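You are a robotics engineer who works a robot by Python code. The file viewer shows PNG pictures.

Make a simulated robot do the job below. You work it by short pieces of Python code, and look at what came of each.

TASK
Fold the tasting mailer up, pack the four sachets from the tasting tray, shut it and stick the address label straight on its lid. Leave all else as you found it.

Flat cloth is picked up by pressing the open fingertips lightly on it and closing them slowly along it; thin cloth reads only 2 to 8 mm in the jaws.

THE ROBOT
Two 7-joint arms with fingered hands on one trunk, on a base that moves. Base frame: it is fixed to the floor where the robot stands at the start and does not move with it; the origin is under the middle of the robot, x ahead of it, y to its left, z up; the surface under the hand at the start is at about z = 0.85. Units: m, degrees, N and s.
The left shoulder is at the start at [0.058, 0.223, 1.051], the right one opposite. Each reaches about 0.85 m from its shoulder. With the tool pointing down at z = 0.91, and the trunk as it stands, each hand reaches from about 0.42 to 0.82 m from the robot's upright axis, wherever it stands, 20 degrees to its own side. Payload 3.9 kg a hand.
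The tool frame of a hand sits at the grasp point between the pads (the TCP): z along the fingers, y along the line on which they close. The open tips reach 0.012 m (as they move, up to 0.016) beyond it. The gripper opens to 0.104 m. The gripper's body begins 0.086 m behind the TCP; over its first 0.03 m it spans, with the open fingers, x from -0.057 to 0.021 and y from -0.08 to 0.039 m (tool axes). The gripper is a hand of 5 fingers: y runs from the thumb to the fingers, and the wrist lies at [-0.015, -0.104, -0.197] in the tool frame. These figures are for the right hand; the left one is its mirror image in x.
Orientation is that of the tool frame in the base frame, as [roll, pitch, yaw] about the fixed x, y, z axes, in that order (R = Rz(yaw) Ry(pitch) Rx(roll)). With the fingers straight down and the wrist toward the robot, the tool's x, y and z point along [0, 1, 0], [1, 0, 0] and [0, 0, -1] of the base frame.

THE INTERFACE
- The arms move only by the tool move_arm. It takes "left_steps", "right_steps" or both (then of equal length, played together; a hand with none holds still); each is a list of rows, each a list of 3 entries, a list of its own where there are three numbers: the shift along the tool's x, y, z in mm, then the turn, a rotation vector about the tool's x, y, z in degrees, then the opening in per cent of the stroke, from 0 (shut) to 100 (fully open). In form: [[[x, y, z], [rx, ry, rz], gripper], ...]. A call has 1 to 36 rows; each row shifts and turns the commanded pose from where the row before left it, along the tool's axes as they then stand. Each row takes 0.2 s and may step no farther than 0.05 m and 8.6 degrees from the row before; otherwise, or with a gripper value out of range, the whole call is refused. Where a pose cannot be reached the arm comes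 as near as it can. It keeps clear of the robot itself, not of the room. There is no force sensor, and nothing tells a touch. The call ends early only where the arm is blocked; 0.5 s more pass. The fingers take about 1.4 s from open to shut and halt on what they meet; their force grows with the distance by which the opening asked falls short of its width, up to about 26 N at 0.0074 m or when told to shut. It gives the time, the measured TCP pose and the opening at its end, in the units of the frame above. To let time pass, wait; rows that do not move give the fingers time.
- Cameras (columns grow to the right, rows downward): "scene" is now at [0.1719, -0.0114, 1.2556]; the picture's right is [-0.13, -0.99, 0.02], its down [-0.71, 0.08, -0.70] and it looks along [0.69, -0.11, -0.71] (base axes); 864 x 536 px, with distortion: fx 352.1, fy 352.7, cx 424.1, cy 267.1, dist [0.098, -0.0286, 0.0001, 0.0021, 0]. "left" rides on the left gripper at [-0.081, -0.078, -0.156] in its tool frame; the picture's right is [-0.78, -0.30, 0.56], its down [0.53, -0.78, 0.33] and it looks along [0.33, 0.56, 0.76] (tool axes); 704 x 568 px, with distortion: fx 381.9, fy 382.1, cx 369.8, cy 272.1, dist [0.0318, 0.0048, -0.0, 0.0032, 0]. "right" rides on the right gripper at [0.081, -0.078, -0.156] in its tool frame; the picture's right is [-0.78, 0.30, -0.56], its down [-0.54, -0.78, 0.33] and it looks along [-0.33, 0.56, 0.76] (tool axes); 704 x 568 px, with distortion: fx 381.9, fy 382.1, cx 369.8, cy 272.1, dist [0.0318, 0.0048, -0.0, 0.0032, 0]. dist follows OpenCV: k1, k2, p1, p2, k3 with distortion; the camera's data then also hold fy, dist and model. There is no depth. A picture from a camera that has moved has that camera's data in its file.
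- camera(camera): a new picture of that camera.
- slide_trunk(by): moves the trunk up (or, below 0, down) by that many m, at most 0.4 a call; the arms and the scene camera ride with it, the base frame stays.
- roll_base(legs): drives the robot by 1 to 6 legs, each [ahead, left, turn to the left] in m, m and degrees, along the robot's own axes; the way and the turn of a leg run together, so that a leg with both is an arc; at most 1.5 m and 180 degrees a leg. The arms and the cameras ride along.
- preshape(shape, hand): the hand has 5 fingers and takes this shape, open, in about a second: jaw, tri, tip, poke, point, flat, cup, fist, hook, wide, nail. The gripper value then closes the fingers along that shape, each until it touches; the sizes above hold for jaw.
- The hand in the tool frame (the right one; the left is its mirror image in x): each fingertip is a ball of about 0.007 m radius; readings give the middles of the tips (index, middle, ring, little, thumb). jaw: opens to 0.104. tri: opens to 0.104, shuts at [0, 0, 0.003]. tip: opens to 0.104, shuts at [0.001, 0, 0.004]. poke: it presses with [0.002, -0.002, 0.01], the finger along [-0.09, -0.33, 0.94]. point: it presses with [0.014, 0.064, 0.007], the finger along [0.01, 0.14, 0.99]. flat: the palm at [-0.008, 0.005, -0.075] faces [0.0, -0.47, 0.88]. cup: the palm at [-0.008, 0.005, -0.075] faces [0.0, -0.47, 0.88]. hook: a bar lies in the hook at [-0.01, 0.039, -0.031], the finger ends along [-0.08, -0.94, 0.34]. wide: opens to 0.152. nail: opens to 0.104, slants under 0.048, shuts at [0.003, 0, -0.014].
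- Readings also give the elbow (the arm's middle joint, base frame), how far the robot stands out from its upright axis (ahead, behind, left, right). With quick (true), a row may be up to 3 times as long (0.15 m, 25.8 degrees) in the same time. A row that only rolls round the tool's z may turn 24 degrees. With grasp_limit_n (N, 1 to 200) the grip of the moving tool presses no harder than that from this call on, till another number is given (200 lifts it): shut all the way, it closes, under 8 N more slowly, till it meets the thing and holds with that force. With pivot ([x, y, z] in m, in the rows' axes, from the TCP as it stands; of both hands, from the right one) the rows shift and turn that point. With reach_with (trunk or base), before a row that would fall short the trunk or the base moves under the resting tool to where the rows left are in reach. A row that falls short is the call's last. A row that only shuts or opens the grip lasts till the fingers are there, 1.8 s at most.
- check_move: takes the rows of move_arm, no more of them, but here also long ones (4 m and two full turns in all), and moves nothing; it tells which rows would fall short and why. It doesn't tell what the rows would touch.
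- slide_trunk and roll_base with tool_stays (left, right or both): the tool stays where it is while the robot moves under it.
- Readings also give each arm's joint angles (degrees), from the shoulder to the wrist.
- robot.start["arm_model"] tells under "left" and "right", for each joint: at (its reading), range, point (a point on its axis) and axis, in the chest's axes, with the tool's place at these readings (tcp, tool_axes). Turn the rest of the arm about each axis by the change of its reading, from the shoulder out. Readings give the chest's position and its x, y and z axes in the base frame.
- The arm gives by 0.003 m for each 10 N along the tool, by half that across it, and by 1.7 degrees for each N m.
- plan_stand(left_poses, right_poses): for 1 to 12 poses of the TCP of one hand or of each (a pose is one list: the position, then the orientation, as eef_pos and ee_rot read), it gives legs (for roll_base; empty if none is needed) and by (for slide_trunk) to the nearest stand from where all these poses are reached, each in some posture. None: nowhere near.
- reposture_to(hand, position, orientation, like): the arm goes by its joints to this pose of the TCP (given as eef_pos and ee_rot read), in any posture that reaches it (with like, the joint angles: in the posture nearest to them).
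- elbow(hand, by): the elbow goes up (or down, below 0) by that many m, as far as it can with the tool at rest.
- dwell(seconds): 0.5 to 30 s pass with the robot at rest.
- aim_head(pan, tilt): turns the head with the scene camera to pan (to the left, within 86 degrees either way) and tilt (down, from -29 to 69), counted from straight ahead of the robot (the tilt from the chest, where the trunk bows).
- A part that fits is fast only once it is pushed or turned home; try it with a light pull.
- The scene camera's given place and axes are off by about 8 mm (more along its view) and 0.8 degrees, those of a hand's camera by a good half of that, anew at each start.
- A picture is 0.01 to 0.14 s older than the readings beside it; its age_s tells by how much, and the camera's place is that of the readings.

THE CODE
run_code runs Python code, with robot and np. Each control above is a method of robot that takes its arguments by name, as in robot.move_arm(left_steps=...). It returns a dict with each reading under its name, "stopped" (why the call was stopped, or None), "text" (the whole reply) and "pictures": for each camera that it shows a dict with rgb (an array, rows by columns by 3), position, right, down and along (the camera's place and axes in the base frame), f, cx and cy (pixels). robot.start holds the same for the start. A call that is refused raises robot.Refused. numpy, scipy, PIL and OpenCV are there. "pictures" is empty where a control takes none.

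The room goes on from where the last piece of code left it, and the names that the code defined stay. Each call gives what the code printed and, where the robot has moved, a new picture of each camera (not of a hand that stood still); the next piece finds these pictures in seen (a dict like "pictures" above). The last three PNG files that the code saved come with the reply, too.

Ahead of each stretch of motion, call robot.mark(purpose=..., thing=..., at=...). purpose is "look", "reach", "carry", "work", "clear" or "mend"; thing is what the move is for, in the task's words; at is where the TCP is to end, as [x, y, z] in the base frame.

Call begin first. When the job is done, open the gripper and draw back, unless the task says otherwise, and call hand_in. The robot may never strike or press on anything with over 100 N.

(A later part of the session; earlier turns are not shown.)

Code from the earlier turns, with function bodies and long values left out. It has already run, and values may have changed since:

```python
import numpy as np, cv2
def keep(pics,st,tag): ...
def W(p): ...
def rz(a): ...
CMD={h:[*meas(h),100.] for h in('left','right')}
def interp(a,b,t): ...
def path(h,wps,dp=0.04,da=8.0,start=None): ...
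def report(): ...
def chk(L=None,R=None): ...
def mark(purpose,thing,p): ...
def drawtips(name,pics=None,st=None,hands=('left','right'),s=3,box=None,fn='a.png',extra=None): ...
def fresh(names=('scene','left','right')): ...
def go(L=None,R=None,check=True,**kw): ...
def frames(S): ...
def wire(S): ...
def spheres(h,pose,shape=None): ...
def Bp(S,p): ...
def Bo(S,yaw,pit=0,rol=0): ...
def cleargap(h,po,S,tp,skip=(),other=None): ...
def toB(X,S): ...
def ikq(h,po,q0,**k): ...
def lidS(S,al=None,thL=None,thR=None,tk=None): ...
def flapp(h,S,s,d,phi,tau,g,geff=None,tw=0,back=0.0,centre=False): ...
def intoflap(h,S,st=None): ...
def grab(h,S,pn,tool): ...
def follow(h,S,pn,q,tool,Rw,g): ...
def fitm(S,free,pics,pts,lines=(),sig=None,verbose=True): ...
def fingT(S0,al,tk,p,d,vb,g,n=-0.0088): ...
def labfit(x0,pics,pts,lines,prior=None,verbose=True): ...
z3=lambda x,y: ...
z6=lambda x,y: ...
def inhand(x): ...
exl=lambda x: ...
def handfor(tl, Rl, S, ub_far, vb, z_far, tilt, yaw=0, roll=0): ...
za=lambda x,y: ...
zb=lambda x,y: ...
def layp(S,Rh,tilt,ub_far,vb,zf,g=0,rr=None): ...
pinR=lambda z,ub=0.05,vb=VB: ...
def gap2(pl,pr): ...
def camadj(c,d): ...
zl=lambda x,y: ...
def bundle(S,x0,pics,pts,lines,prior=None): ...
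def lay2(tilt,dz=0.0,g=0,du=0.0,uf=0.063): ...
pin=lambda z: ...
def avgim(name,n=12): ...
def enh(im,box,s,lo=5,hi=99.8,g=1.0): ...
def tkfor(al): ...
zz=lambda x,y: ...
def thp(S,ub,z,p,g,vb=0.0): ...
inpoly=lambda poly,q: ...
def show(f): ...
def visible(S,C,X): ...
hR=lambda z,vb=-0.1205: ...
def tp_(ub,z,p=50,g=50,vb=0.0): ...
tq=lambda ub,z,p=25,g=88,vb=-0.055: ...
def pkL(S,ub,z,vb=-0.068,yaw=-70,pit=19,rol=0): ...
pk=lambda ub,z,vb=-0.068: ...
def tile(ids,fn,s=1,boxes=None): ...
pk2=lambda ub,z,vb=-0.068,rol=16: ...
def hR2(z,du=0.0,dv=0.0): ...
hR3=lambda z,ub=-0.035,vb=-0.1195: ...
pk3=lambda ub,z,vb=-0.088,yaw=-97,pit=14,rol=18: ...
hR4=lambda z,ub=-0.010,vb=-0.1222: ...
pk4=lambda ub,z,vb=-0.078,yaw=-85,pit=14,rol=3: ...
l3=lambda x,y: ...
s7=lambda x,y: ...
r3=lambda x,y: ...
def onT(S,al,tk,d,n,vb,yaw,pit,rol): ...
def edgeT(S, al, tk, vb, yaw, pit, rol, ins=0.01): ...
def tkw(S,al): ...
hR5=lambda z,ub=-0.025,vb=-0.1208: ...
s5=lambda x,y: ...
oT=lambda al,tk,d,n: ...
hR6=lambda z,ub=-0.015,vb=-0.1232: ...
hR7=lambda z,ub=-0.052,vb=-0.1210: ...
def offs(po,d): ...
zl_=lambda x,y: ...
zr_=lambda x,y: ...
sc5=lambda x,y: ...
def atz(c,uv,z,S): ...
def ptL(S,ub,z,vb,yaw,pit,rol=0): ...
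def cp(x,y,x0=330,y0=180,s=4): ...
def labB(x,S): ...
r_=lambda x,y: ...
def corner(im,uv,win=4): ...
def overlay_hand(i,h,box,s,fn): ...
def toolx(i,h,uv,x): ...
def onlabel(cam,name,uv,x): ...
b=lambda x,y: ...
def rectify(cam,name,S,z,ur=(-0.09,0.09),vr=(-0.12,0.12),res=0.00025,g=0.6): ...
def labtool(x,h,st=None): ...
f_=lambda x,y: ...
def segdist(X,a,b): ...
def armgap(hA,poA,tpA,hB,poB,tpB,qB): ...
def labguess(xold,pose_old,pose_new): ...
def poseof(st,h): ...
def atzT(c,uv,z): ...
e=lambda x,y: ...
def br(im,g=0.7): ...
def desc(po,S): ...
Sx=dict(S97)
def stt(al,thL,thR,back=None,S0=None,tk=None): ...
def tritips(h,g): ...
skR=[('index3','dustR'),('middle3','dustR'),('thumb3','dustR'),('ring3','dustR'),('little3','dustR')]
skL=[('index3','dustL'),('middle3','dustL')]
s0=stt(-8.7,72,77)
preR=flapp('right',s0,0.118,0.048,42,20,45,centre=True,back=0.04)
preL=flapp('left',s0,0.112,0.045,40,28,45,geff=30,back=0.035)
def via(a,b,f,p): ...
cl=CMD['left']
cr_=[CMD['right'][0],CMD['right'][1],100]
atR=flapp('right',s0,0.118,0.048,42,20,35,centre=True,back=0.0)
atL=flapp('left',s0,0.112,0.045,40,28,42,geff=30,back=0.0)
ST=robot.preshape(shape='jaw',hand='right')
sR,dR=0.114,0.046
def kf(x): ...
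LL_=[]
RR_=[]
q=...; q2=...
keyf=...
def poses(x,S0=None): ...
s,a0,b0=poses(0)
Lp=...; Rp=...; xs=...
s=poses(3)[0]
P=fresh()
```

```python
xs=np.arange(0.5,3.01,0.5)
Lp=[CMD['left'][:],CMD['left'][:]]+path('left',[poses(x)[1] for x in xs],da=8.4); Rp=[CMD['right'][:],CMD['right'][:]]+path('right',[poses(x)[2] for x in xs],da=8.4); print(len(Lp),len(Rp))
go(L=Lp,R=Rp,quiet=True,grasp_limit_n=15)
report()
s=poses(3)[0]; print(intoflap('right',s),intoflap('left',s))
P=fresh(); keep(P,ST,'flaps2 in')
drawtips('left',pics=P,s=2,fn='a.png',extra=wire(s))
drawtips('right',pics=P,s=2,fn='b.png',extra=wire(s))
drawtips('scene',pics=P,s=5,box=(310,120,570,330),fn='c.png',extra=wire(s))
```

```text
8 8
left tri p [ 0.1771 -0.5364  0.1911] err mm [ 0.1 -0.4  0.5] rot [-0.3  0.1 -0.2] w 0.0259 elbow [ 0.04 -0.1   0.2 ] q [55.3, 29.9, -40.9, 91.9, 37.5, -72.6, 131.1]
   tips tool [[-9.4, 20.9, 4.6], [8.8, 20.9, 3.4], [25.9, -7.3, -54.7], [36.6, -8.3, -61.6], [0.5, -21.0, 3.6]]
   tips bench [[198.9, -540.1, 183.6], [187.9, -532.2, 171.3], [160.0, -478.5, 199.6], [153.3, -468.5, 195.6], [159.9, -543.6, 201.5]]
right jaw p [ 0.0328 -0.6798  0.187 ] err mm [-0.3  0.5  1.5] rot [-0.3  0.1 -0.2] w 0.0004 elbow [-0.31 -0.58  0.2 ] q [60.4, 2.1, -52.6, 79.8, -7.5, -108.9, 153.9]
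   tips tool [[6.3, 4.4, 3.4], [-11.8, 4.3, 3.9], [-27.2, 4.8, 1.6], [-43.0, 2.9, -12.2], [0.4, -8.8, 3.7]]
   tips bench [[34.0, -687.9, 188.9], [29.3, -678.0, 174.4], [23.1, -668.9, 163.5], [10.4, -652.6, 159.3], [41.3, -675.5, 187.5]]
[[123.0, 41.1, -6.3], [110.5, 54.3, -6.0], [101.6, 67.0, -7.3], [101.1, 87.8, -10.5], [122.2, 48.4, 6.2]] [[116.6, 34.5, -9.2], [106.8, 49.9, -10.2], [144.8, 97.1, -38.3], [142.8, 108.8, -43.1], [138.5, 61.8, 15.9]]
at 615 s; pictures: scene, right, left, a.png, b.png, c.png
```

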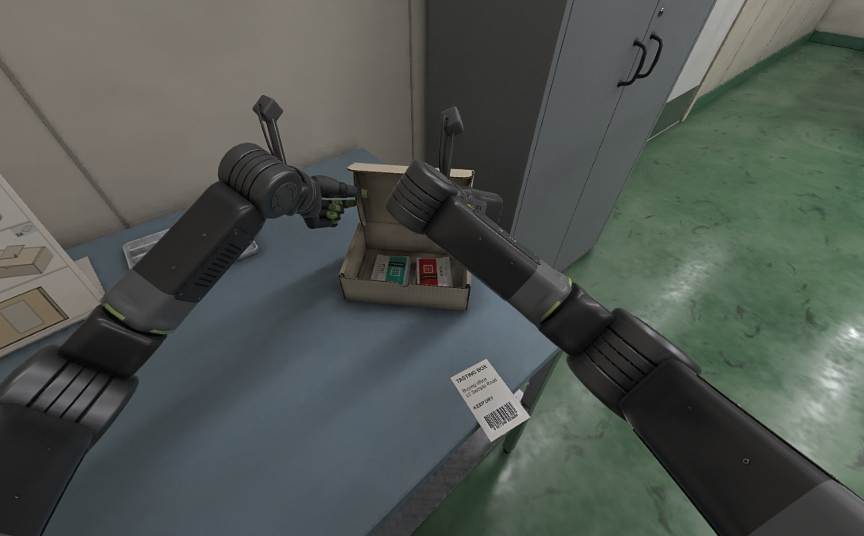

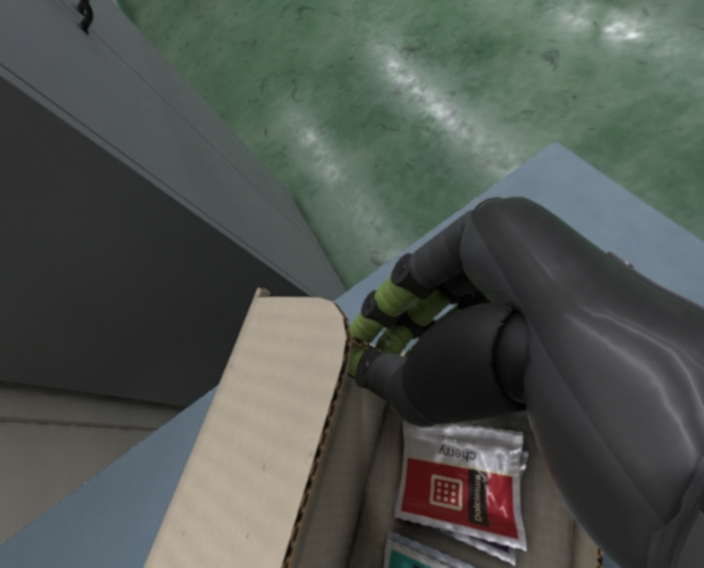

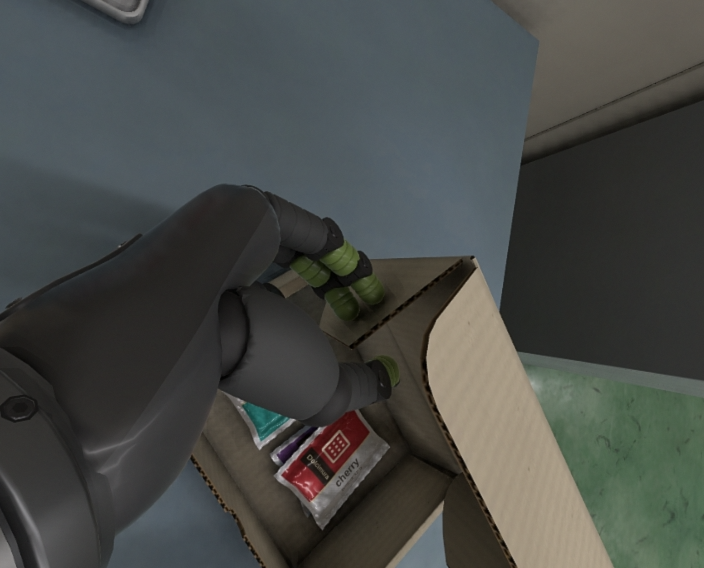

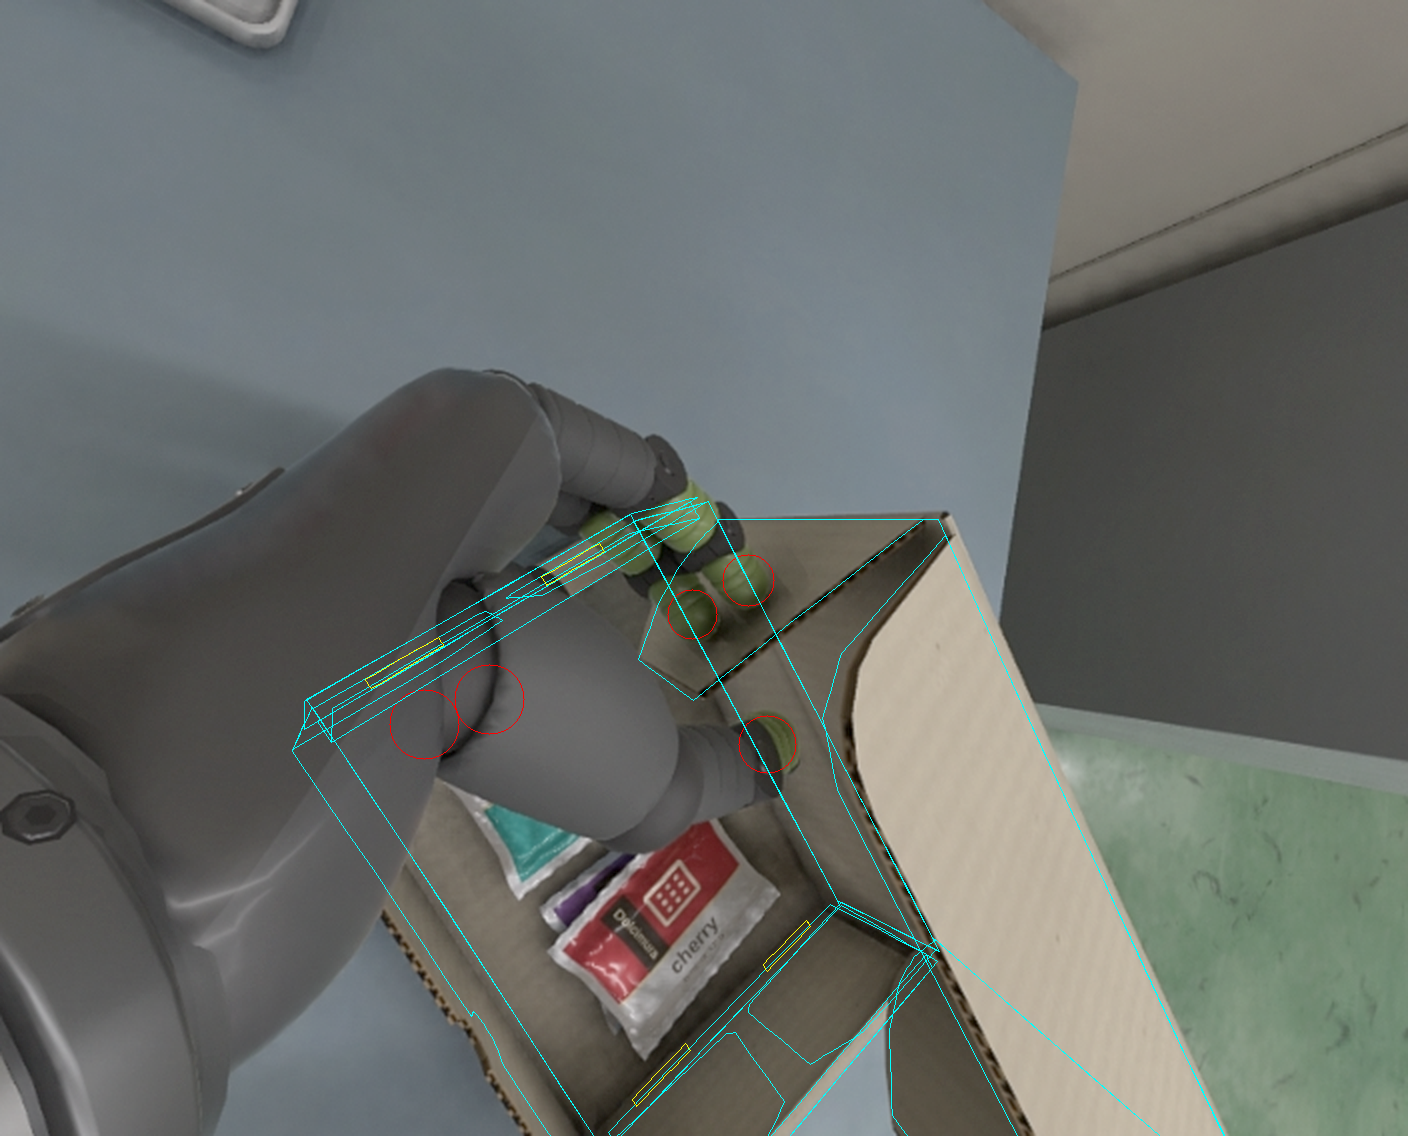

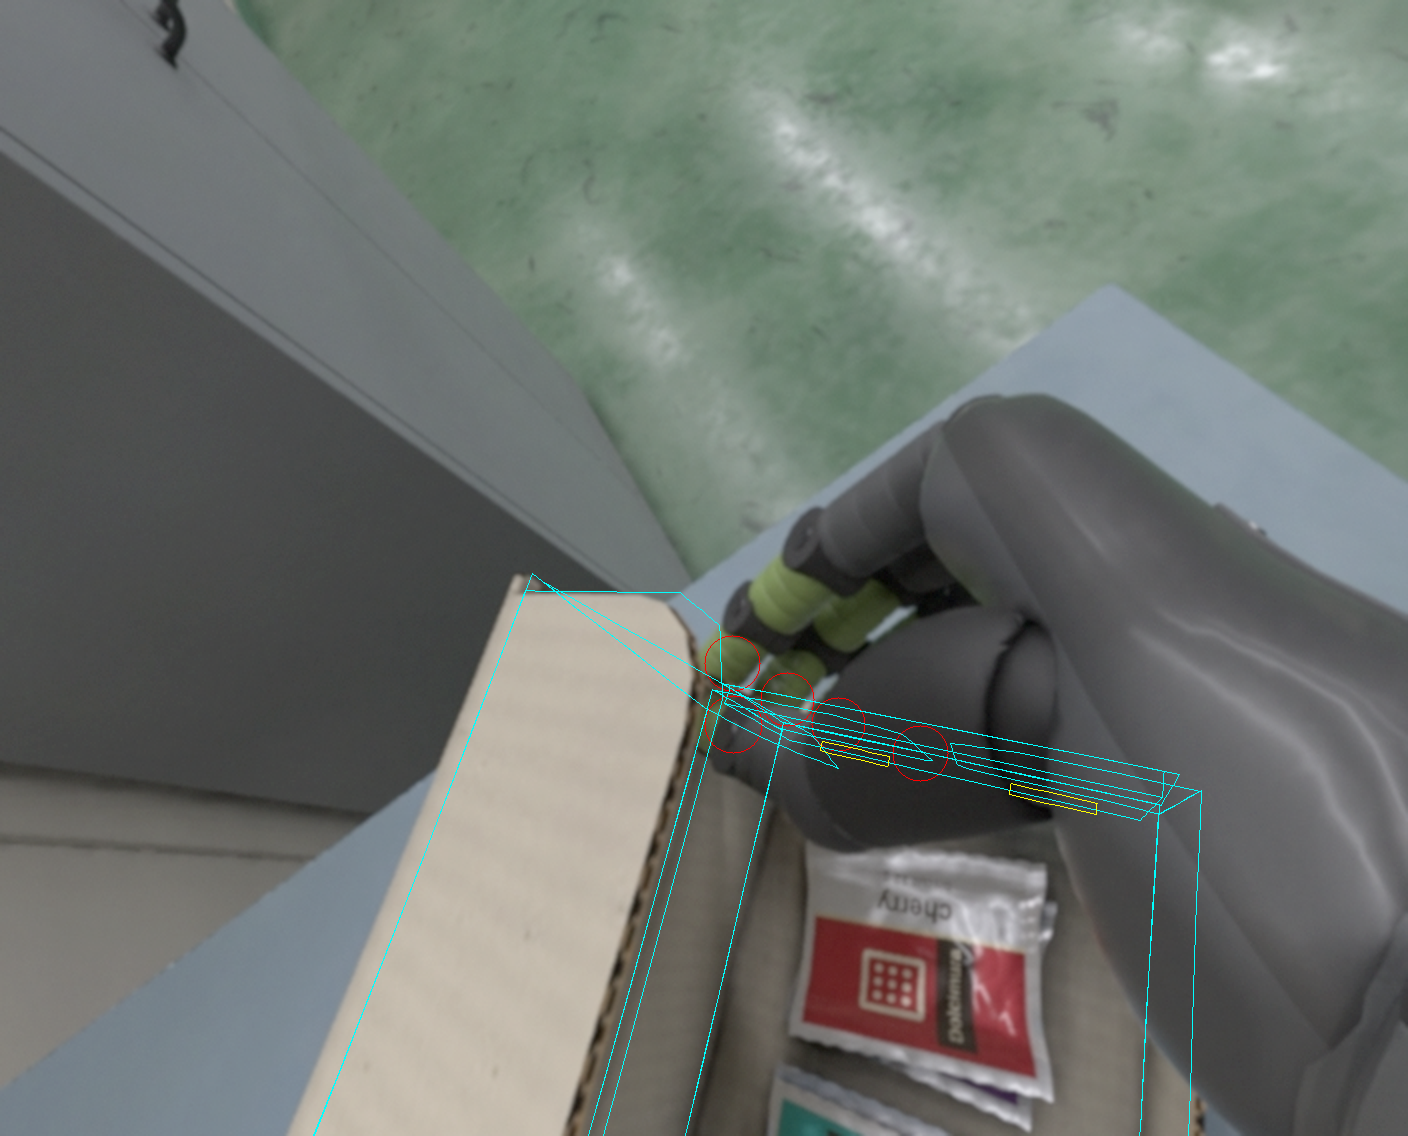

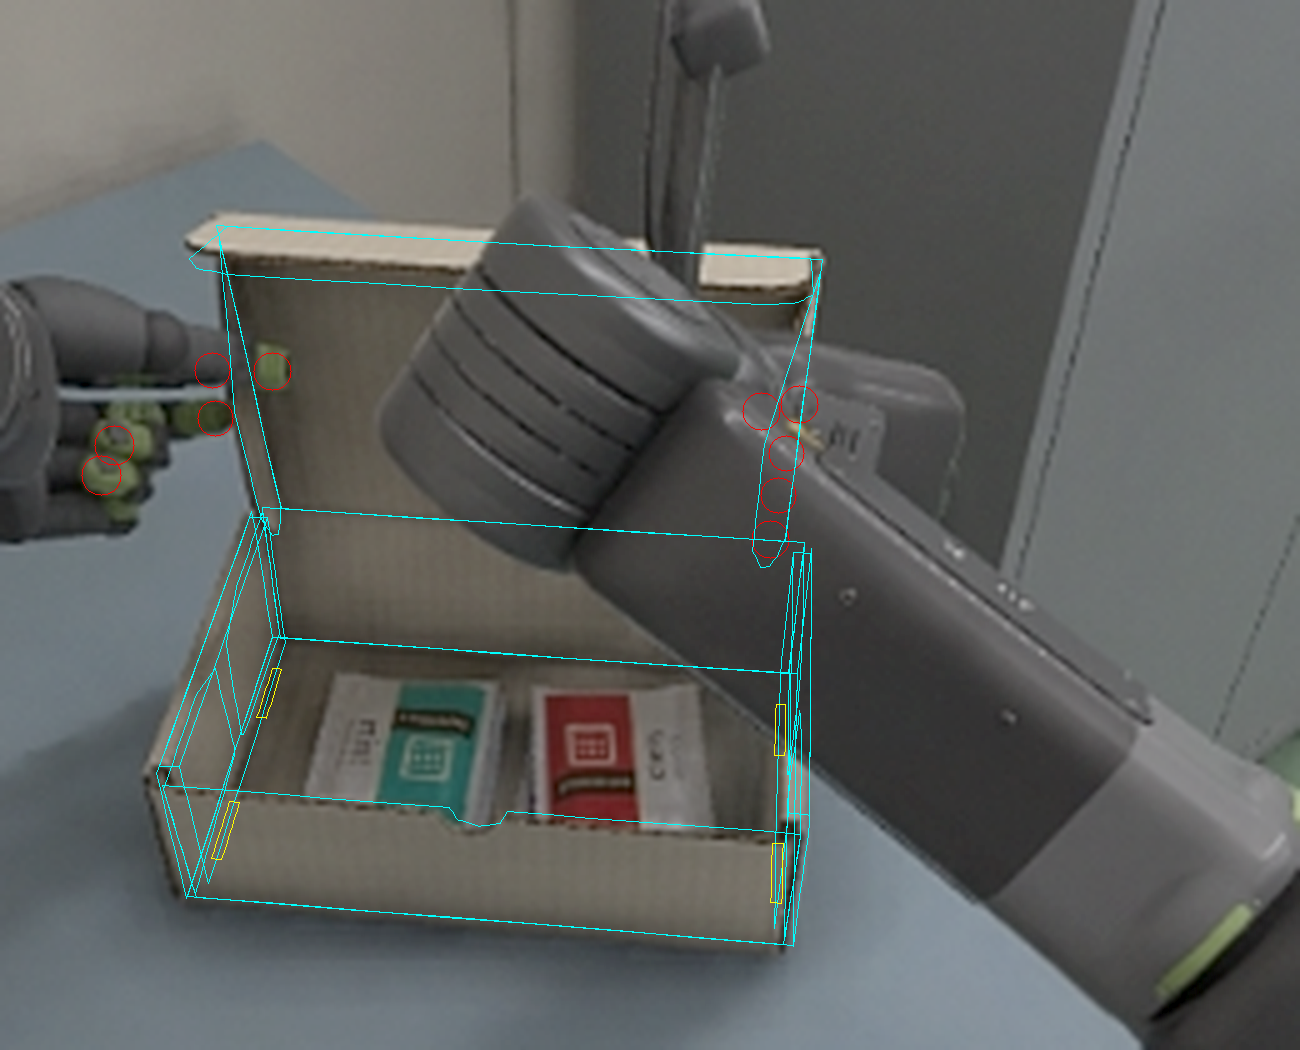

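```python
sc=lambda x,y:cp(x,y,310,120,5); h2=lambda x,y:cp(x,y,0,0,2)
pts=[('scene','front',[-0.1546,0.1205,-0.0014],sc(148,785)),('scene','front',[-0.1546,-0.1205,-0.0014],sc(790,843)),('scene','base',[-0.0797,-0.1243,-0.0028],sc(783,951)),
('scene','lid',[0.309,0.112,-0.002],sc(216,215)),('scene','lid',[0.309,-0.112,-0.002],sc(820,252)),
('left','lid',[0.309,0.112,-0.0014],h2(945,515)),('left','dustL',[0.28,0.1786,-0.0014],h2(703,695)),('left','dustL',[0.222,0.1786,-0.0014],h2(640,655)),
('right','lid',[0.309,-0.112,-0.0014],h2(518,578))]
lines=[('left','front',[-0.1546,-0.1205,-0.0014],[-0.1546,0.1205,-0.0014],h2(385,914)),('left','front',[-0.1546,-0.1205,-0.0014],[-0.1546,0.1205,-0.0014],h2(525,1130)),
('right','front',[-0.1546,-0.1205,-0.0014],[-0.1546,0.1205,-0.0014],h2(1200,1110)),
('left','tuck',[0.376,-0.09,-0.0014],[0.376,0.09,-0.0014],h2(940,960)),('right','tuck',[0.376,-0.09,-0.0014],[0.376,0.09,-0.0014],h2(630,920)),
('right','dustR',[0.28,-0.1786,-0.0014],[0.303,-0.112,-0.0014],h2(715,686)),('left','dustR',[0.222,-0.1786,-0.0014],[0.28,-0.1786,-0.0014],h2(890,1100)),
('left','inR',[-0.0765,-0.2066,-0.0028],[0.0765,-0.2066,-0.0028],h2(790,1115))]
S100=fitm(s,['u','v','yaw','back','lid','tuck','dustL','dustR'],P,pts,lines,sig={'back':3})
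print(np.round(toB(W([S100['u'],S100['v'],0]),Sx)*1000,1),S100['lid']+S100['back']-90,intoflap('right',S100),intoflap('left',S100))
drawtips('left',pics=P,s=3,box=(250,220,620,568),fn='a.png',extra=wire(S100))
```

```text
[1.6, 1.3, 1.2, -0.4, 1.0, 0.5, -0.2, 0.8, -0.3, 0.1, 0.7, -4.3, -1.3, -0.2, 1.1, 0.7, 0.1, -0.2, -1.6, -3.1, 2.3, -4.0, 2.5, 0.6, -2.1, 4.8]
{'u': (0.0974, 0.8), 'v': (-0.5953, 0.8), 'yaw': (-46.5, 0.3), 'back': (85.3, 1.6), 'lid': (14.1, 2.3), 'tuck': (62.5, 1.7), 'dustL': (105.3, 1.1), 'dustR': (105.4, 1.7)}
[-1.8  1.6  0. ] 9.394733878379384 [[122.7, 42.0, -9.2], [110.1, 55.0, -9.2], [101.1, 67.6, -10.8], [100.4, 88.3, -14.5], [121.9, 49.6, 3.1]] [[116.4, 36.2, -9.6], [106.5, 51.4, -11.1], [143.9, 97.9, -41.1], [141.8, 109.4, -46.3], [138.1, 64.6, 14.5]]
at 615 s; pictures: a.png
```

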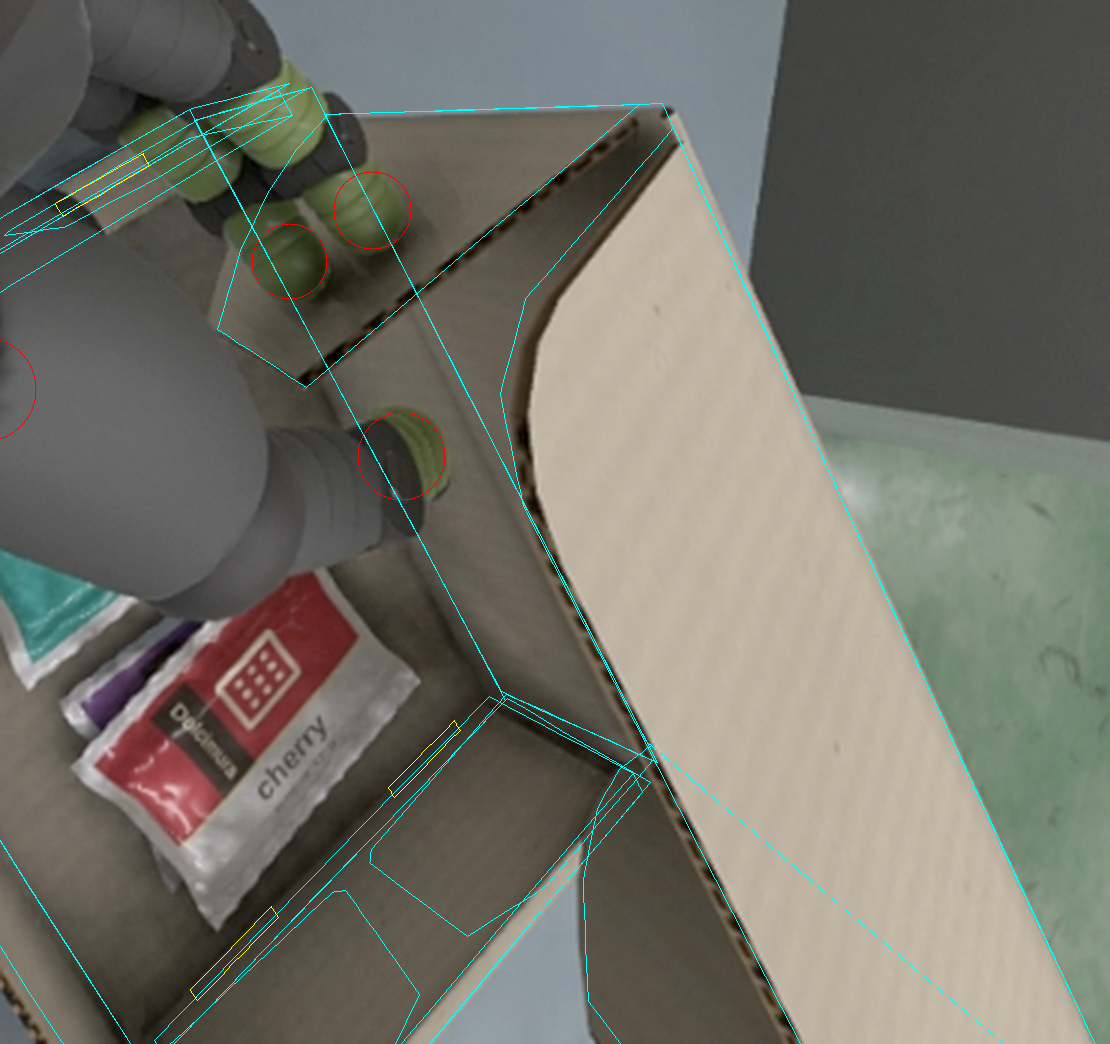

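```python
xs=np.arange(3.5,5.01,0.5)
Lp=path('left',[poses(x)[1] for x in xs],da=8.4); Rp=path('right',[poses(x)[2] for x in xs],da=8.4); print(len(Lp),len(Rp))
mark('work','tasting mailer',Rp[-1][0])
go(L=Lp,R=Rp,quiet=True,grasp_limit_n=15)
report()
s=poses(5,S0=S100)[0]; print(intoflap('right',s),intoflap('left',s))
P=fresh(); keep(P,ST,'lid2 30')
drawtips('left',pics=P,s=2,fn='a.png',extra=wire(s))
drawtips('scene',pics=P,s=5,box=(310,120,570,330),fn='c.png',extra=wire(s))
```

```text
4 4
left tri p [ 0.1543 -0.5082  0.1634] err mm [-1.8  1.7  0.6] rot [-0.4  0.1  0.1] w 0.026 elbow [ 0.03 -0.05  0.17] q [44.6, 35.6, -37.3, 99.2, 40.3, -61.8, 129.0]
   tips tool [[-9.4, 20.9, 4.6], [8.8, 20.3, 3.2], [25.9, -7.3, -54.7], [36.6, -8.3, -61.6], [0.5, -21.0, 3.6]]
   tips bench [[175.7, -514.3, 156.2], [164.7, -506.9, 143.6], [141.8, -448.5, 165.5], [135.7, -438.5, 160.4], [136.8, -512.8, 174.7]]
right jaw p [ 0.0104 -0.657   0.1584] err mm [ 1.7 -0.7  2. ] rot [-0.3  0.1  0.1] w 0.0004 elbow [-0.36 -0.58  0.16] q [50.8, 7.2, -57.4, 92.2, -16.4, -104.7, 162.3]
   tips tool [[6.3, 4.4, 3.4], [-12.2, 6.1, 3.4], [-27.6, 3.6, -1.1], [-43.0, 2.9, -12.2], [0.4, -8.8, 3.7]]
   tips bench [[11.5, -664.8, 161.3], [7.4, -657.6, 144.7], [2.7, -646.6, 133.8], [-8.3, -633.8, 125.0], [18.6, -652.3, 159.8]]
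[[120.3, 35.4, -6.2], [109.9, 50.7, -7.8], [106.1, 66.5, -7.1], [106.9, 85.1, -10.6], [121.1, 42.8, 6.2]] [[114.0, 34.2, -7.9], [109.6, 51.9, -8.7], [157.6, 85.5, -39.9], [158.8, 97.2, -45.0], [143.9, 54.4, 15.6]]
at 616 s; pictures: scene, right, left, a.png, c.png
```

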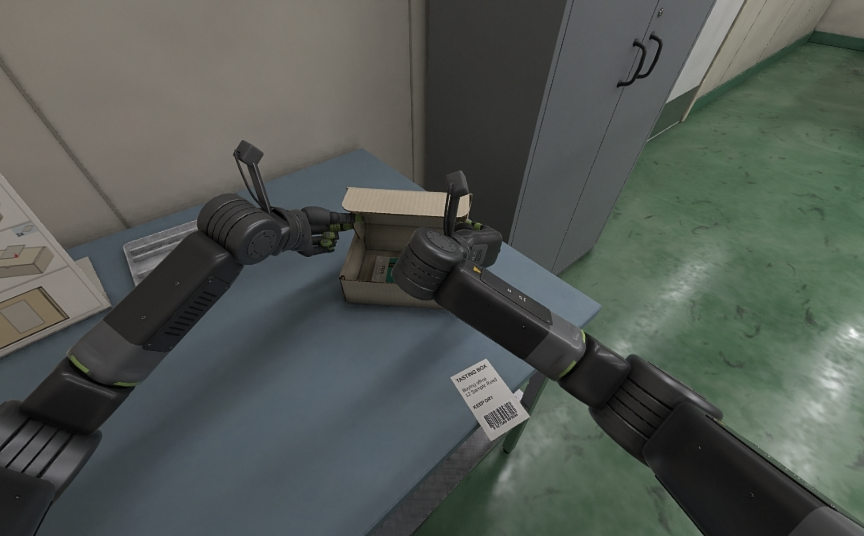

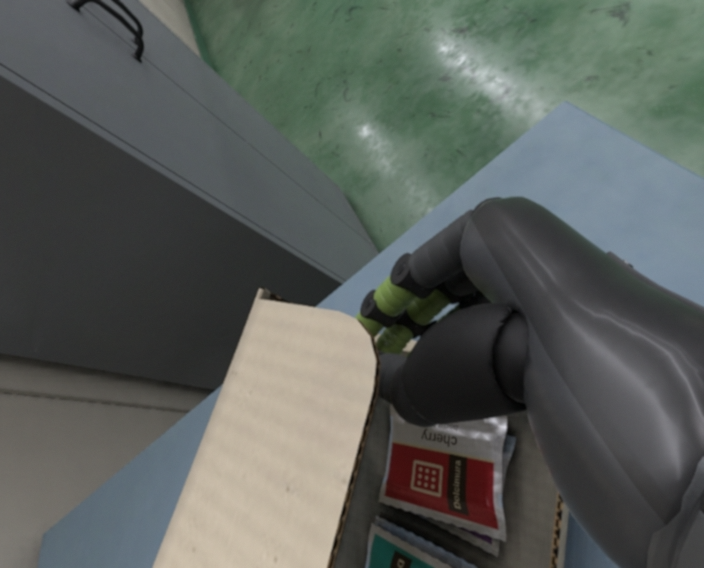

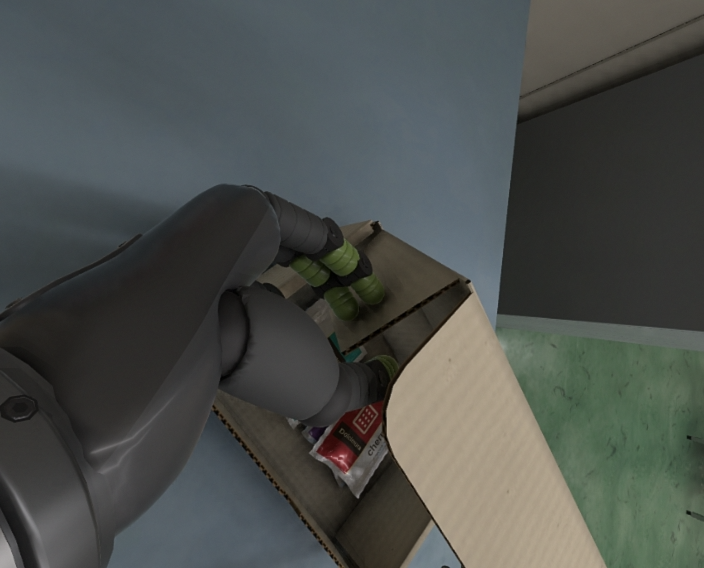

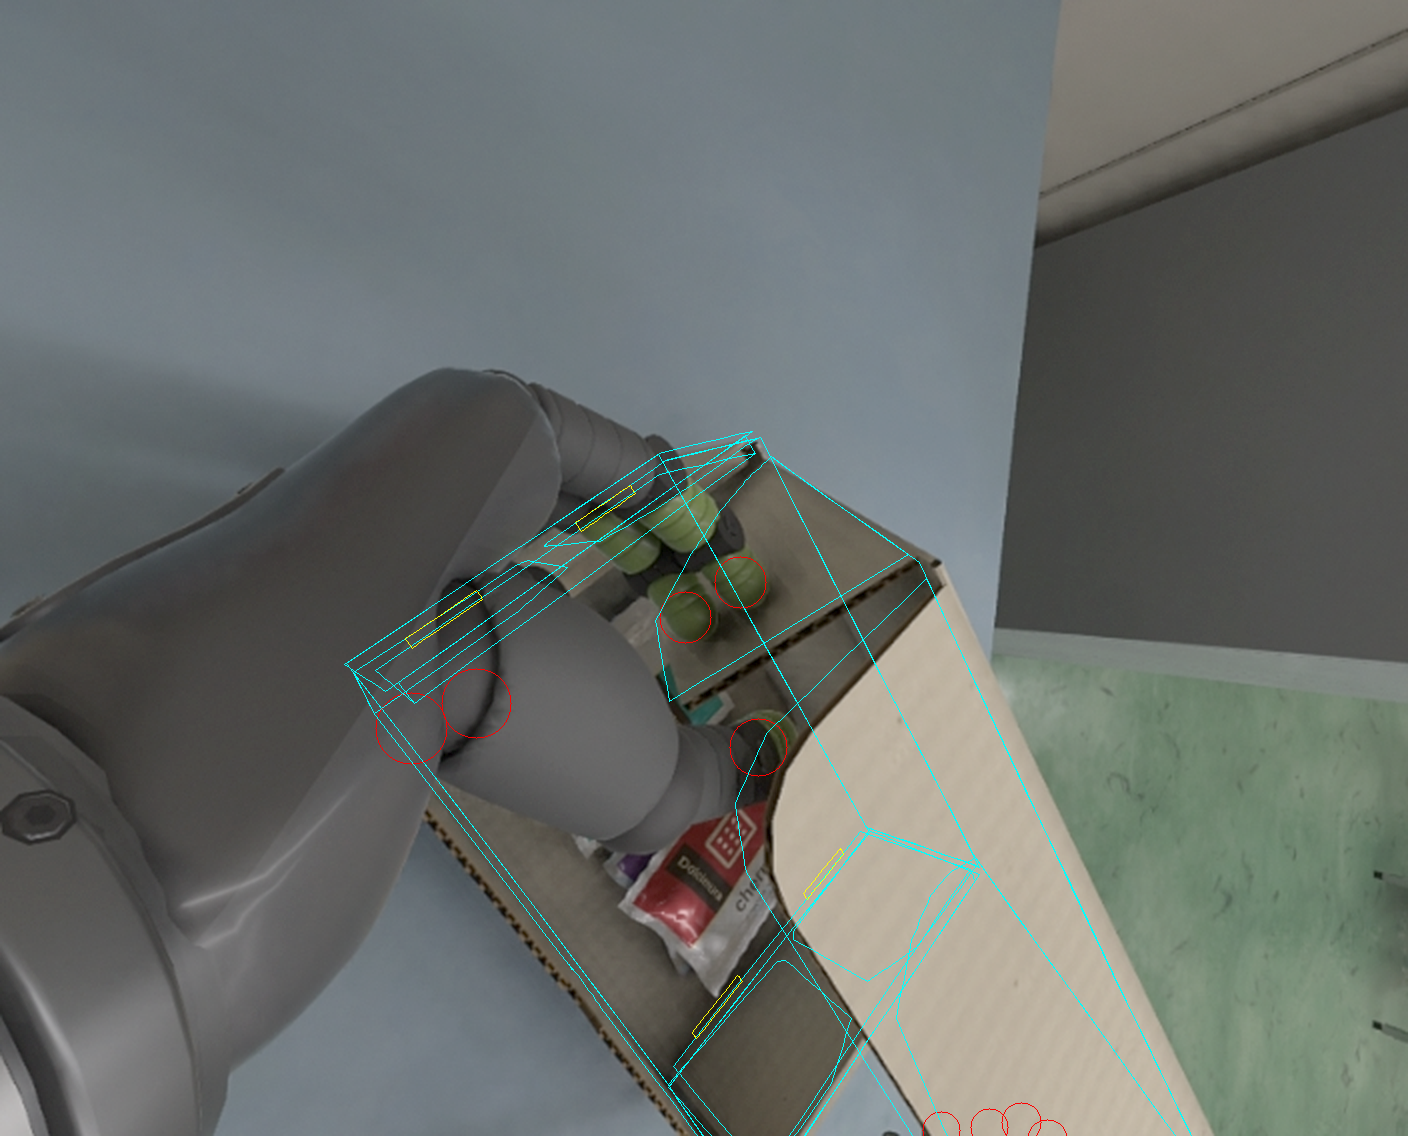

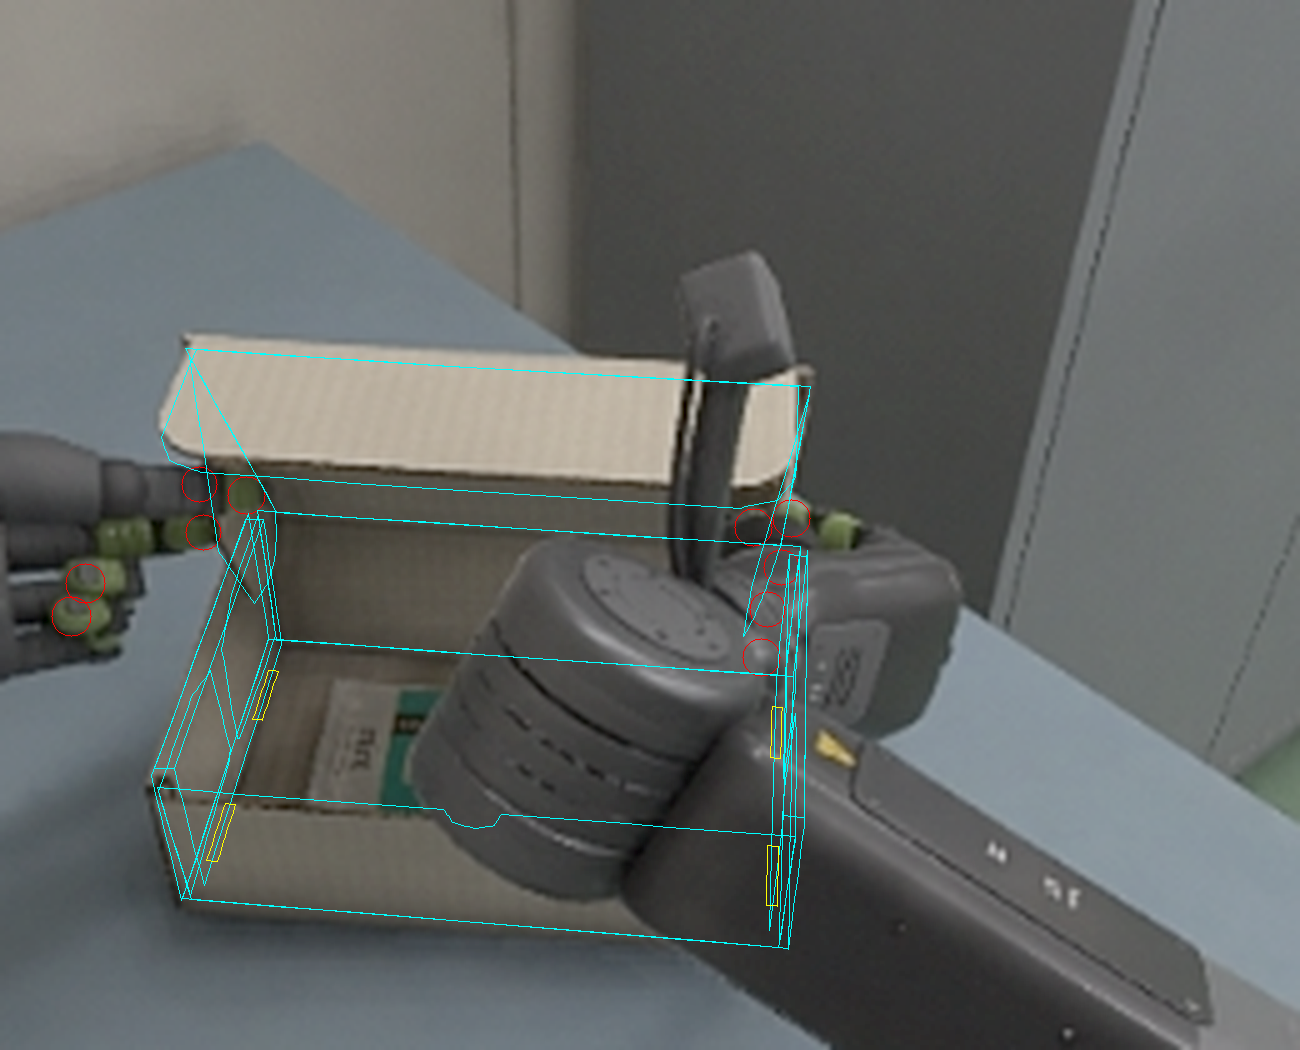

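```python
pts=[('scene','front',[-0.1546,0.1205,-0.0014],sc(150,797)),('scene','base',[-0.0797,0.1243,-0.0028],sc(178,905)),
('scene','lid',[0.309,0.112,-0.002],sc(188,337)),('scene','lid',[0.309,-0.112,-0.002],sc(812,368)),
('left','lid',[0.309,0.112,-0.0014],h2(938,563)),('left','dustL',[0.28,0.1786,-0.0014],h2(690,708)),('left','back',[0.1545,0.1205,-0.0014],h2(753,441)),
('right','lid',[0.309,-0.112,-0.0014],(261,291))]
lines=[('left','front',[-0.1546,-0.1205,-0.0014],[-0.1546,0.1205,-0.0014],h2(428,818)),('left','front',[-0.1546,-0.1205,-0.0014],[-0.1546,0.1205,-0.0014],h2(675,1130)),
('right','front',[-0.1546,-0.1205,-0.0014],[-0.1546,0.1205,-0.0014],(560,520)),('scene','front',[-0.1546,-0.1205,-0.0014],[-0.1546,0.1205,-0.0014],sc(400,815)),
('left','tuck',[0.376,-0.09,-0.0014],[0.376,0.09,-0.0014],h2(865,1040)),('right','tuck',[0.376,-0.09,-0.0014],[0.376,0.09,-0.0014],(350,500)),('scene','tuck',[0.376,-0.09,-0.0014],[0.376,0.09,-0.0014],sc(450,472)),
('left','inR',[-0.0765,-0.2066,-0.0028],[0.0765,-0.2066,-0.0028],h2(800,1130))]
S101=fitm(s,['u','v','yaw','back','lid','tuck','dustL'],P,pts,lines,sig={'back':3})
print(np.round(toB(W([S101['u'],S101['v'],0]),Sx)*1000,1),S101['lid']+S101['back']-90,intoflap('right',S101),intoflap('left',S101))
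qR_=grab('right',S101,'dustR',np.array([0.002,-0.002,0.0035])); print(qR_)
for al,pr,pl in [(33,59,74),(40,62,79),(46,64,83),(48,64,83)]:
    s2=lidS(S101,al,101,102); Rw=flapp('right',s2,sR,dR,pr,24,0)[1]; b_=follow('right',s2,'dustR',qR_,np.array([0.002,-0.002,0.0035]),Rw,0); a=flapp('left',s2,0.110,0.045,pl,55,26)
    k=ikq('right',b_,np.array(ST['right_joint angles'],float))
    print(al,desc(b_,S101),np.round(k[0]),round(k[4]),np.round(k[2],2),cleargap('right',b_,s2,'jaw',skip=skR+[('thumb2','dustR'),('index2','dustR'),('middle2','dustR'),('ring2','dustR')]),cleargap('left',a,s2,tritips('left',26),skip=skL))
```

```text
[0.4, -0.1, 0.4, 0.8, -0.7, -0.3, -0.3, 1.3, -0.4, -4.3, -2.6, 3.0, 1.9, -0.7, -0.1, -7.7, -2.0, 1.0, 0.2, 0.2, 0.0, -1.8, 1.4, 5.7]
{'u': (0.0952, 0.7), 'v': (-0.5925, 0.7), 'yaw': (-46.7, 0.3), 'back': (88.1, 1.5), 'lid': (29.9, 2.0), 'tuck': (64.7, 1.8), 'dustL': (106.4, 1.8)}
[-5.3  2.   0. ] 28.004817800299932 [[117.0, 35.7, -6.7], [106.1, 50.7, -8.2], [101.8, 66.3, -7.6], [101.9, 85.0, -11.1], [117.6, 43.2, 5.6]] [[111.0, 34.5, -10.3], [106.0, 51.9, -12.4], [152.7, 84.7, -46.4], [153.5, 96.0, -52.3], [140.4, 57.3, 11.3]]
[ 0.27008389 -0.1547778  -0.0020446 ]
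33 p [-20, -108, 148] x [0.42, -0.18, 0.89] z [0.88, 0.3, -0.36] [ 42.   6. -51.  95. -25. -98. 157.] 15 [-0.38 -0.55  0.12] (12, 'thumb1|tuck') (10, 'thumb2|tuck')
40 p [-28, -108, 135] x [0.36, -0.18, 0.91] z [0.9, 0.31, -0.29] [ 37.   5. -49.  96. -33. -93. 158.] 14 [-0.39 -0.53  0.1 ] (9, 'thumb1|tuck') (7, 'thumb2|tuck')
46 p [-34, -108, 123] x [0.3, -0.19, 0.94] z [0.92, 0.31, -0.23] [ 31.   3. -47.  96. -41. -87. 159.] 13 [-0.41 -0.51  0.08] (0, 'little3|stripR') (5, 'thumb2|tuck')
48 p [-35, -108, 119] x [0.26, -0.19, 0.95] z [0.93, 0.31, -0.2] [ 27.   1. -44.  95. -47. -83. 158.] 14 [-0.41 -0.49  0.07] (-5, 'little3|stripR') (5, 'thumb2|tuck')
at 616 s; pictures: none, as the robot has not moved
```

```python
tR=np.array([0.002,-0.002,0.0035])
def rpose(al,pr,th=102):
    s2=lidS(S101,al,101,th); Rw=flapp('right',s2,sR,dR,pr,24,0)[1]; return s2,follow('right',s2,'dustR',qR_,tR,Rw,0)
skR2=skR+[('thumb2','dustR'),('index2','dustR'),('middle2','dustR'),('ring2','dustR')]
for al,pr in [(44,64),(44,67),(44,70)]:
    s2,b_=rpose(al,pr); print(al,pr,cleargap('right',b_,s2,'jaw',skip=skR2),cleargap('right',b_,s2,'jaw',skip=skR2+[('thumb1','tuck')]))
s44,R44=rpose(44,66); q44=ikq('right',R44,np.array(ST['right_joint angles'],float))[0]
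s44o=lidS(S101,44,89,102)
for vb in (0.02,0,-0.02,-0.04):
    for p_ in (5,15,25,35):
        a=fingT(s44o,44,66,p_,0.043,vb,35,n=-0.0098); k=ikq('left',a,[82,12,-65,94,42,-97,63])
        print(vb,p_,desc(a,S101)[:22],np.round(k[0]).astype(int).tolist(),round(k[4]),round(k[2][2],2),cleargap('left',a,s44o,tritips('left',35),skip=[('index3','tuck'),('middle3','tuck')]),armgap('left',a,tritips('left',35),'right',R44,'jaw',q44))
```

```text
44 64 (4, 'little3|stripR') (4, 'little3|stripR')
44 67 (4, 'thumb1|tuck') (6, 'little3|stripR')
44 70 (1, 'thumb1|tuck') (7, 'little3|stripR')
0.02 5 p [-94, 17, 182] x [0. [77, 29, -71, 105, 43, -86, 63] 29 0.3 (7, 'middle2|tuck') ((17, np.str_('camera'), np.str_('camera')), (69, np.str_('camera')))
0.02 15 p [-94, 17, 178] x [-0 [69, 30, -66, 112, 28, -86, 64] 29 0.25 (9, 'middle2|tuck') ((13, np.str_('camera'), np.str_('camera')), (39, np.str_('camera')))
0.02 25 p [-93, 17, 174] x [-0 [62, 31, -66, 116, 13, -82, 66] 28 0.22 (11, 'middle2|tuck') ((2, np.str_('camera'), np.str_('wrist')), (9, np.str_('camera')))
0.02 35 p [-92, 17, 169] x [-0 [57, 33, -69, 119, -2, -78, 71] 25 0.21 (13, 'middle2|tuck') ((-27, np.str_('camera'), np.str_('wrist')), (-20, np.str_('camera')))
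0 5 p [-94, -3, 182] x [0. [78, 26, -72, 103, 43, -87, 65] 28 0.3 (7, 'middle2|tuck') ((11, np.str_('camera'), np.str_('camera')), (70, np.str_('camera')))
0 15 p [-94, -3, 178] x [-0 [73, 28, -71, 110, 29, -86, 68] 29 0.27 (9, 'middle2|tuck') ((7, np.str_('camera'), np.str_('camera')), (41, np.str_('camera')))
0 25 p [-93, -3, 174] x [-0 [63, 28, -68, 115, 12, -84, 67] 29 0.23 (11, 'middle2|tuck') ((3, np.str_('camera'), np.str_('wrist')), (11, np.str_('camera')))
0 35 p [-92, -2, 169] x [-0 [61, 30, -73, 118, -2, -80, 74] 26 0.22 (13, 'middle2|tuck') ((-25, np.str_('camera'), np.str_('wrist')), (-17, np.str_('camera')))
-0.02 5 p [-94, -23, 182] x [0 [81, 24, -76, 102, 44, -86, 68] 29 0.31 (7, 'middle2|tuck') ((11, np.str_('camera'), np.str_('camera')), (66, np.str_('thumb1')))
-0.02 15 p [-94, -23, 178] x [- [75, 25, -74, 109, 29, -86, 71] 29 0.28 (9, 'middle2|tuck') ((6, np.str_('camera'), np.str_('camera')), (45, np.str_('camera')))
-0.02 25 p [-93, -22, 174] x [- [73, 27, -80, 114, 16, -84, 77] 30 0.27 (11, 'middle2|tuck') ((9, np.str_('camera'), np.str_('wrist')), (17, np.str_('camera')))
-0.02 35 p [-92, -23, 169] x [- [65, 28, -79, 116, -1, -82, 78] 28 0.23 (13, 'middle2|tuck') ((-17, np.str_('camera'), np.str_('wrist')), (-10, np.str_('camera')))
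-0.04 5 p [-94, -43, 182] x [0 [80, 20, -75, 100, 42, -88, 68] 27 0.3 (7, 'middle2|tuck') ((17, np.str_('camera'), np.str_('camera')), (59, np.str_('thumb1')))
-0.04 15 p [-94, -43, 178] x [- [73, 21, -73, 107, 27, -88, 70] 27 0.27 (9, 'middle2|tuck') ((12, np.str_('camera'), np.str_('camera')), (38, np.str_('flange')))
-0.04 25 p [-93, -43, 174] x [- [74, 24, -81, 112, 16, -85, 79] 30 0.27 (11, 'middle2|tuck') ((4, np.str_('wrist'), np.str_('wrist')), (12, np.str_('wrist')))
-0.04 35 p [-92, -43, 169] x [- [69, 25, -83, 114, 0, -84, 82] 30 0.25 (13, 'middle2|tuck') ((-19, np.str_('wrist'), np.str_('wrist')), (-11, np.str_('wrist')))
at 616 s; pictures: none, as the robot has not moved
```

```python
def trimid(g): t=tritips('left',g); return (t[0]+t[1])/2
def fT(S0,al,tk,p,d,vb,g,n=-0.0098,yaw=0,rol=0):
    S_=lidS(S0,al,None,None,tk); return follow('left',S_,'tuck',np.array([0.309+d,vb,n]),trimid(g),Bo(S_,yaw,p,rol),g)
Rb=rz(S101['yaw'])
ex=[R44,[R44[0]+Rb@np.array([0,-0.008,0]),R44[1],18],[R44[0]+Rb@np.array([-0.03,-0.025,-0.002]),R44[1],22],[R44[0]+Rb@np.array([-0.045,-0.07,0.0]),R44[1],25]]
s44b=lidS(S101,44,89,90)
for e_ in ex[1:]: print(cleargap('right',e_,s44b,'jaw'),intoflap and np.round((spheres('right',e_,'jaw')[0][spheres('right',e_,'jaw')[2]=='thumb3'][-1]-frames(s44b)['dustR'][1])@frames(s44b)['dustR'][0]*1000-[154.5,-112,0],1))
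for vb in (0.02,-0.01,-0.04):
    for yaw in (0,-25,-45):
        for p_ in (0,12,24):
            a=fT(s44o,44,66,p_,0.043,vb,30,yaw=yaw); k=ikq('left',a,[82,12,-65,94,42,-97,63])
            gs=[armgap('left',a,tritips('left',30),'right',e_,'jaw',q44) for e_ in ex]
            print(vb,yaw,p_,np.round(k[0]).astype(int).tolist(),round(k[4]),cleargap('left',a,s44o,tritips('left',30),skip=[('index3','tuck'),('middle3','tuck')]),[g[0][0] for g in gs],gs[0][0][1:],min(g[1][0] for g in gs))
```

```text
(2, 'thumb3|dustR') [121.  -43.9  13.3]
(6, 'thumb3|dustR') [141.3 -66.9  -1.8]
(44, 'thumb3|dustR') [153.7 -76.2 -45.3]
0.02 0 0 [78, 27, -69, 100, 48, -88, 59] 27 (5, 'middle2|tuck') [24, 28, 42, 76] (np.str_('camera'), np.str_('camera')) 85
0.02 0 12 [70, 30, -66, 109, 32, -86, 62] 29 (8, 'middle2|tuck') [13, 17, 20, 57] (np.str_('camera'), np.str_('camera')) 50
0.02 0 24 [64, 32, -67, 116, 15, -82, 66] 28 (11, 'middle2|tuck') [6, 7, 14, 43] (np.str_('camera'), np.str_('wrist')) 14
0.02 -25 0 [79, 34, -69, 97, 63, -73, 30] 42 (5, 'middle2|tuck') [61, 67, 78, 117] (np.str_('camera'), np.str_('camera')) 88
0.02 -25 12 [72, 39, -67, 106, 52, -63, 35] 38 (7, 'middle2|tuck') [58, 63, 78, 111] (np.str_('camera'), np.str_('wrist')) 66
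0.02 -25 24 [61, 42, -61, 113, 38, -54, 39] 31 (10, 'middle2|tuck') [40, 46, 59, 96] (np.str_('camera'), np.str_('wrist')) 48
0.02 -45 0 [82, 35, -73, 90, 81, -65, 2] 50 (4, 'middle2|tuck') [100, 106, 120, 159] (np.str_('camera'), np.str_('camera')) 109
0.02 -45 12 [71, 40, -63, 97, 76, -56, 1] 47 (4, 'thumb3|tuck') [94, 100, 118, 156] (np.str_('camera'), np.str_('wrist')) 102
0.02 -45 24 [64, 45, -61, 102, 74, -41, -1] 42 (1, 'thumb3|tuck') [90, 96, 113, 155] (np.str_('camera'), np.str_('wrist')) 97
-0.01 0 0 [81, 24, -73, 98, 49, -88, 63] 27 (5, 'middle2|tuck') [17, 18, 28, 55] (np.str_('camera'), np.str_('camera')) 79
-0.01 0 12 [74, 26, -72, 107, 33, -86, 67] 29 (8, 'middle2|tuck') [5, 6, 1, 31] (np.str_('camera'), np.str_('camera')) 51
-0.01 0 24 [67, 27, -71, 114, 15, -84, 70] 30 (11, 'middle2|tuck') [9, 7, -8, 21] (np.str_('camera'), np.str_('wrist')) 15
-0.01 -25 0 [83, 30, -75, 96, 63, -71, 35] 44 (5, 'middle2|tuck') [41, 46, 55, 91] (np.str_('camera'), np.str_('camera')) 79
-0.01 -25 12 [75, 35, -71, 106, 50, -63, 40] 38 (7, 'middle2|tuck') [46, 48, 56, 90] (np.str_('camera'), np.str_('wrist')) 53
-0.01 -25 24 [63, 38, -63, 112, 34, -56, 43] 32 (10, 'middle2|tuck') [22, 26, 38, 71] (np.str_('camera'), np.str_('wrist')) 30
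-0.01 -45 0 [81, 31, -71, 89, 78, -67, 5] 48 (4, 'middle2|tuck') [75, 79, 93, 132] (np.str_('index2'), np.str_('thumb1')) 94
-0.01 -45 12 [72, 37, -65, 97, 72, -56, 5] 47 (4, 'thumb3|tuck') [74, 79, 96, 132] (np.str_('camera'), np.str_('wrist')) 82
-0.01 -45 24 [61, 40, -57, 102, 67, -45, 3] 42 (1, 'thumb3|tuck') [65, 71, 88, 128] (np.str_('camera'), np.str_('wrist')) 72
-0.04 0 0 [83, 19, -75, 96, 49, -88, 66] 27 (5, 'middle2|tuck') [22, 20, 23, 38] (np.str_('camera'), np.str_('camera')) 69
-0.04 0 12 [75, 21, -72, 105, 31, -88, 69] 27 (8, 'middle2|tuck') [10, 8, -6, 8] (np.str_('camera'), np.str_('camera')) 48
-0.04 0 24 [76, 24, -82, 111, 18, -84, 79] 31 (11, 'middle2|tuck') [8, 11, -17, -6] (np.str_('wrist'), np.str_('wrist')) 16
-0.04 -25 0 [82, 26, -73, 95, 61, -73, 37] 42 (5, 'middle2|tuck') [28, 31, 35, 66] (np.str_('camera'), np.str_('camera')) 77
-0.04 -25 12 [74, 31, -70, 105, 47, -66, 42] 39 (7, 'middle2|tuck') [31, 35, 31, 65] (np.str_('camera'), np.str_('camera')) 47
-0.04 -25 24 [64, 34, -65, 111, 31, -59, 46] 33 (10, 'middle2|tuck') [10, 13, 21, 49] (np.str_('camera'), np.str_('wrist')) 18
-0.04 -45 0 [81, 27, -71, 89, 75, -68, 8] 47 (4, 'middle2|tuck') [49, 53, 68, 105] (np.str_('index3'), np.str_('thumb1')) 83
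-0.04 -45 12 [71, 32, -63, 97, 67, -59, 9] 47 (4, 'thumb3|tuck') [49, 53, 70, 106] (np.str_('index3'), np.str_('thumb1')) 65
-0.04 -45 24 [61, 36, -58, 102, 62, -47, 7] 42 (1, 'thumb3|tuck') [42, 48, 64, 102] (np.str_('camera'), np.str_('wrist')) 50
at 616 s; pictures: none, as the robot has not moved
```

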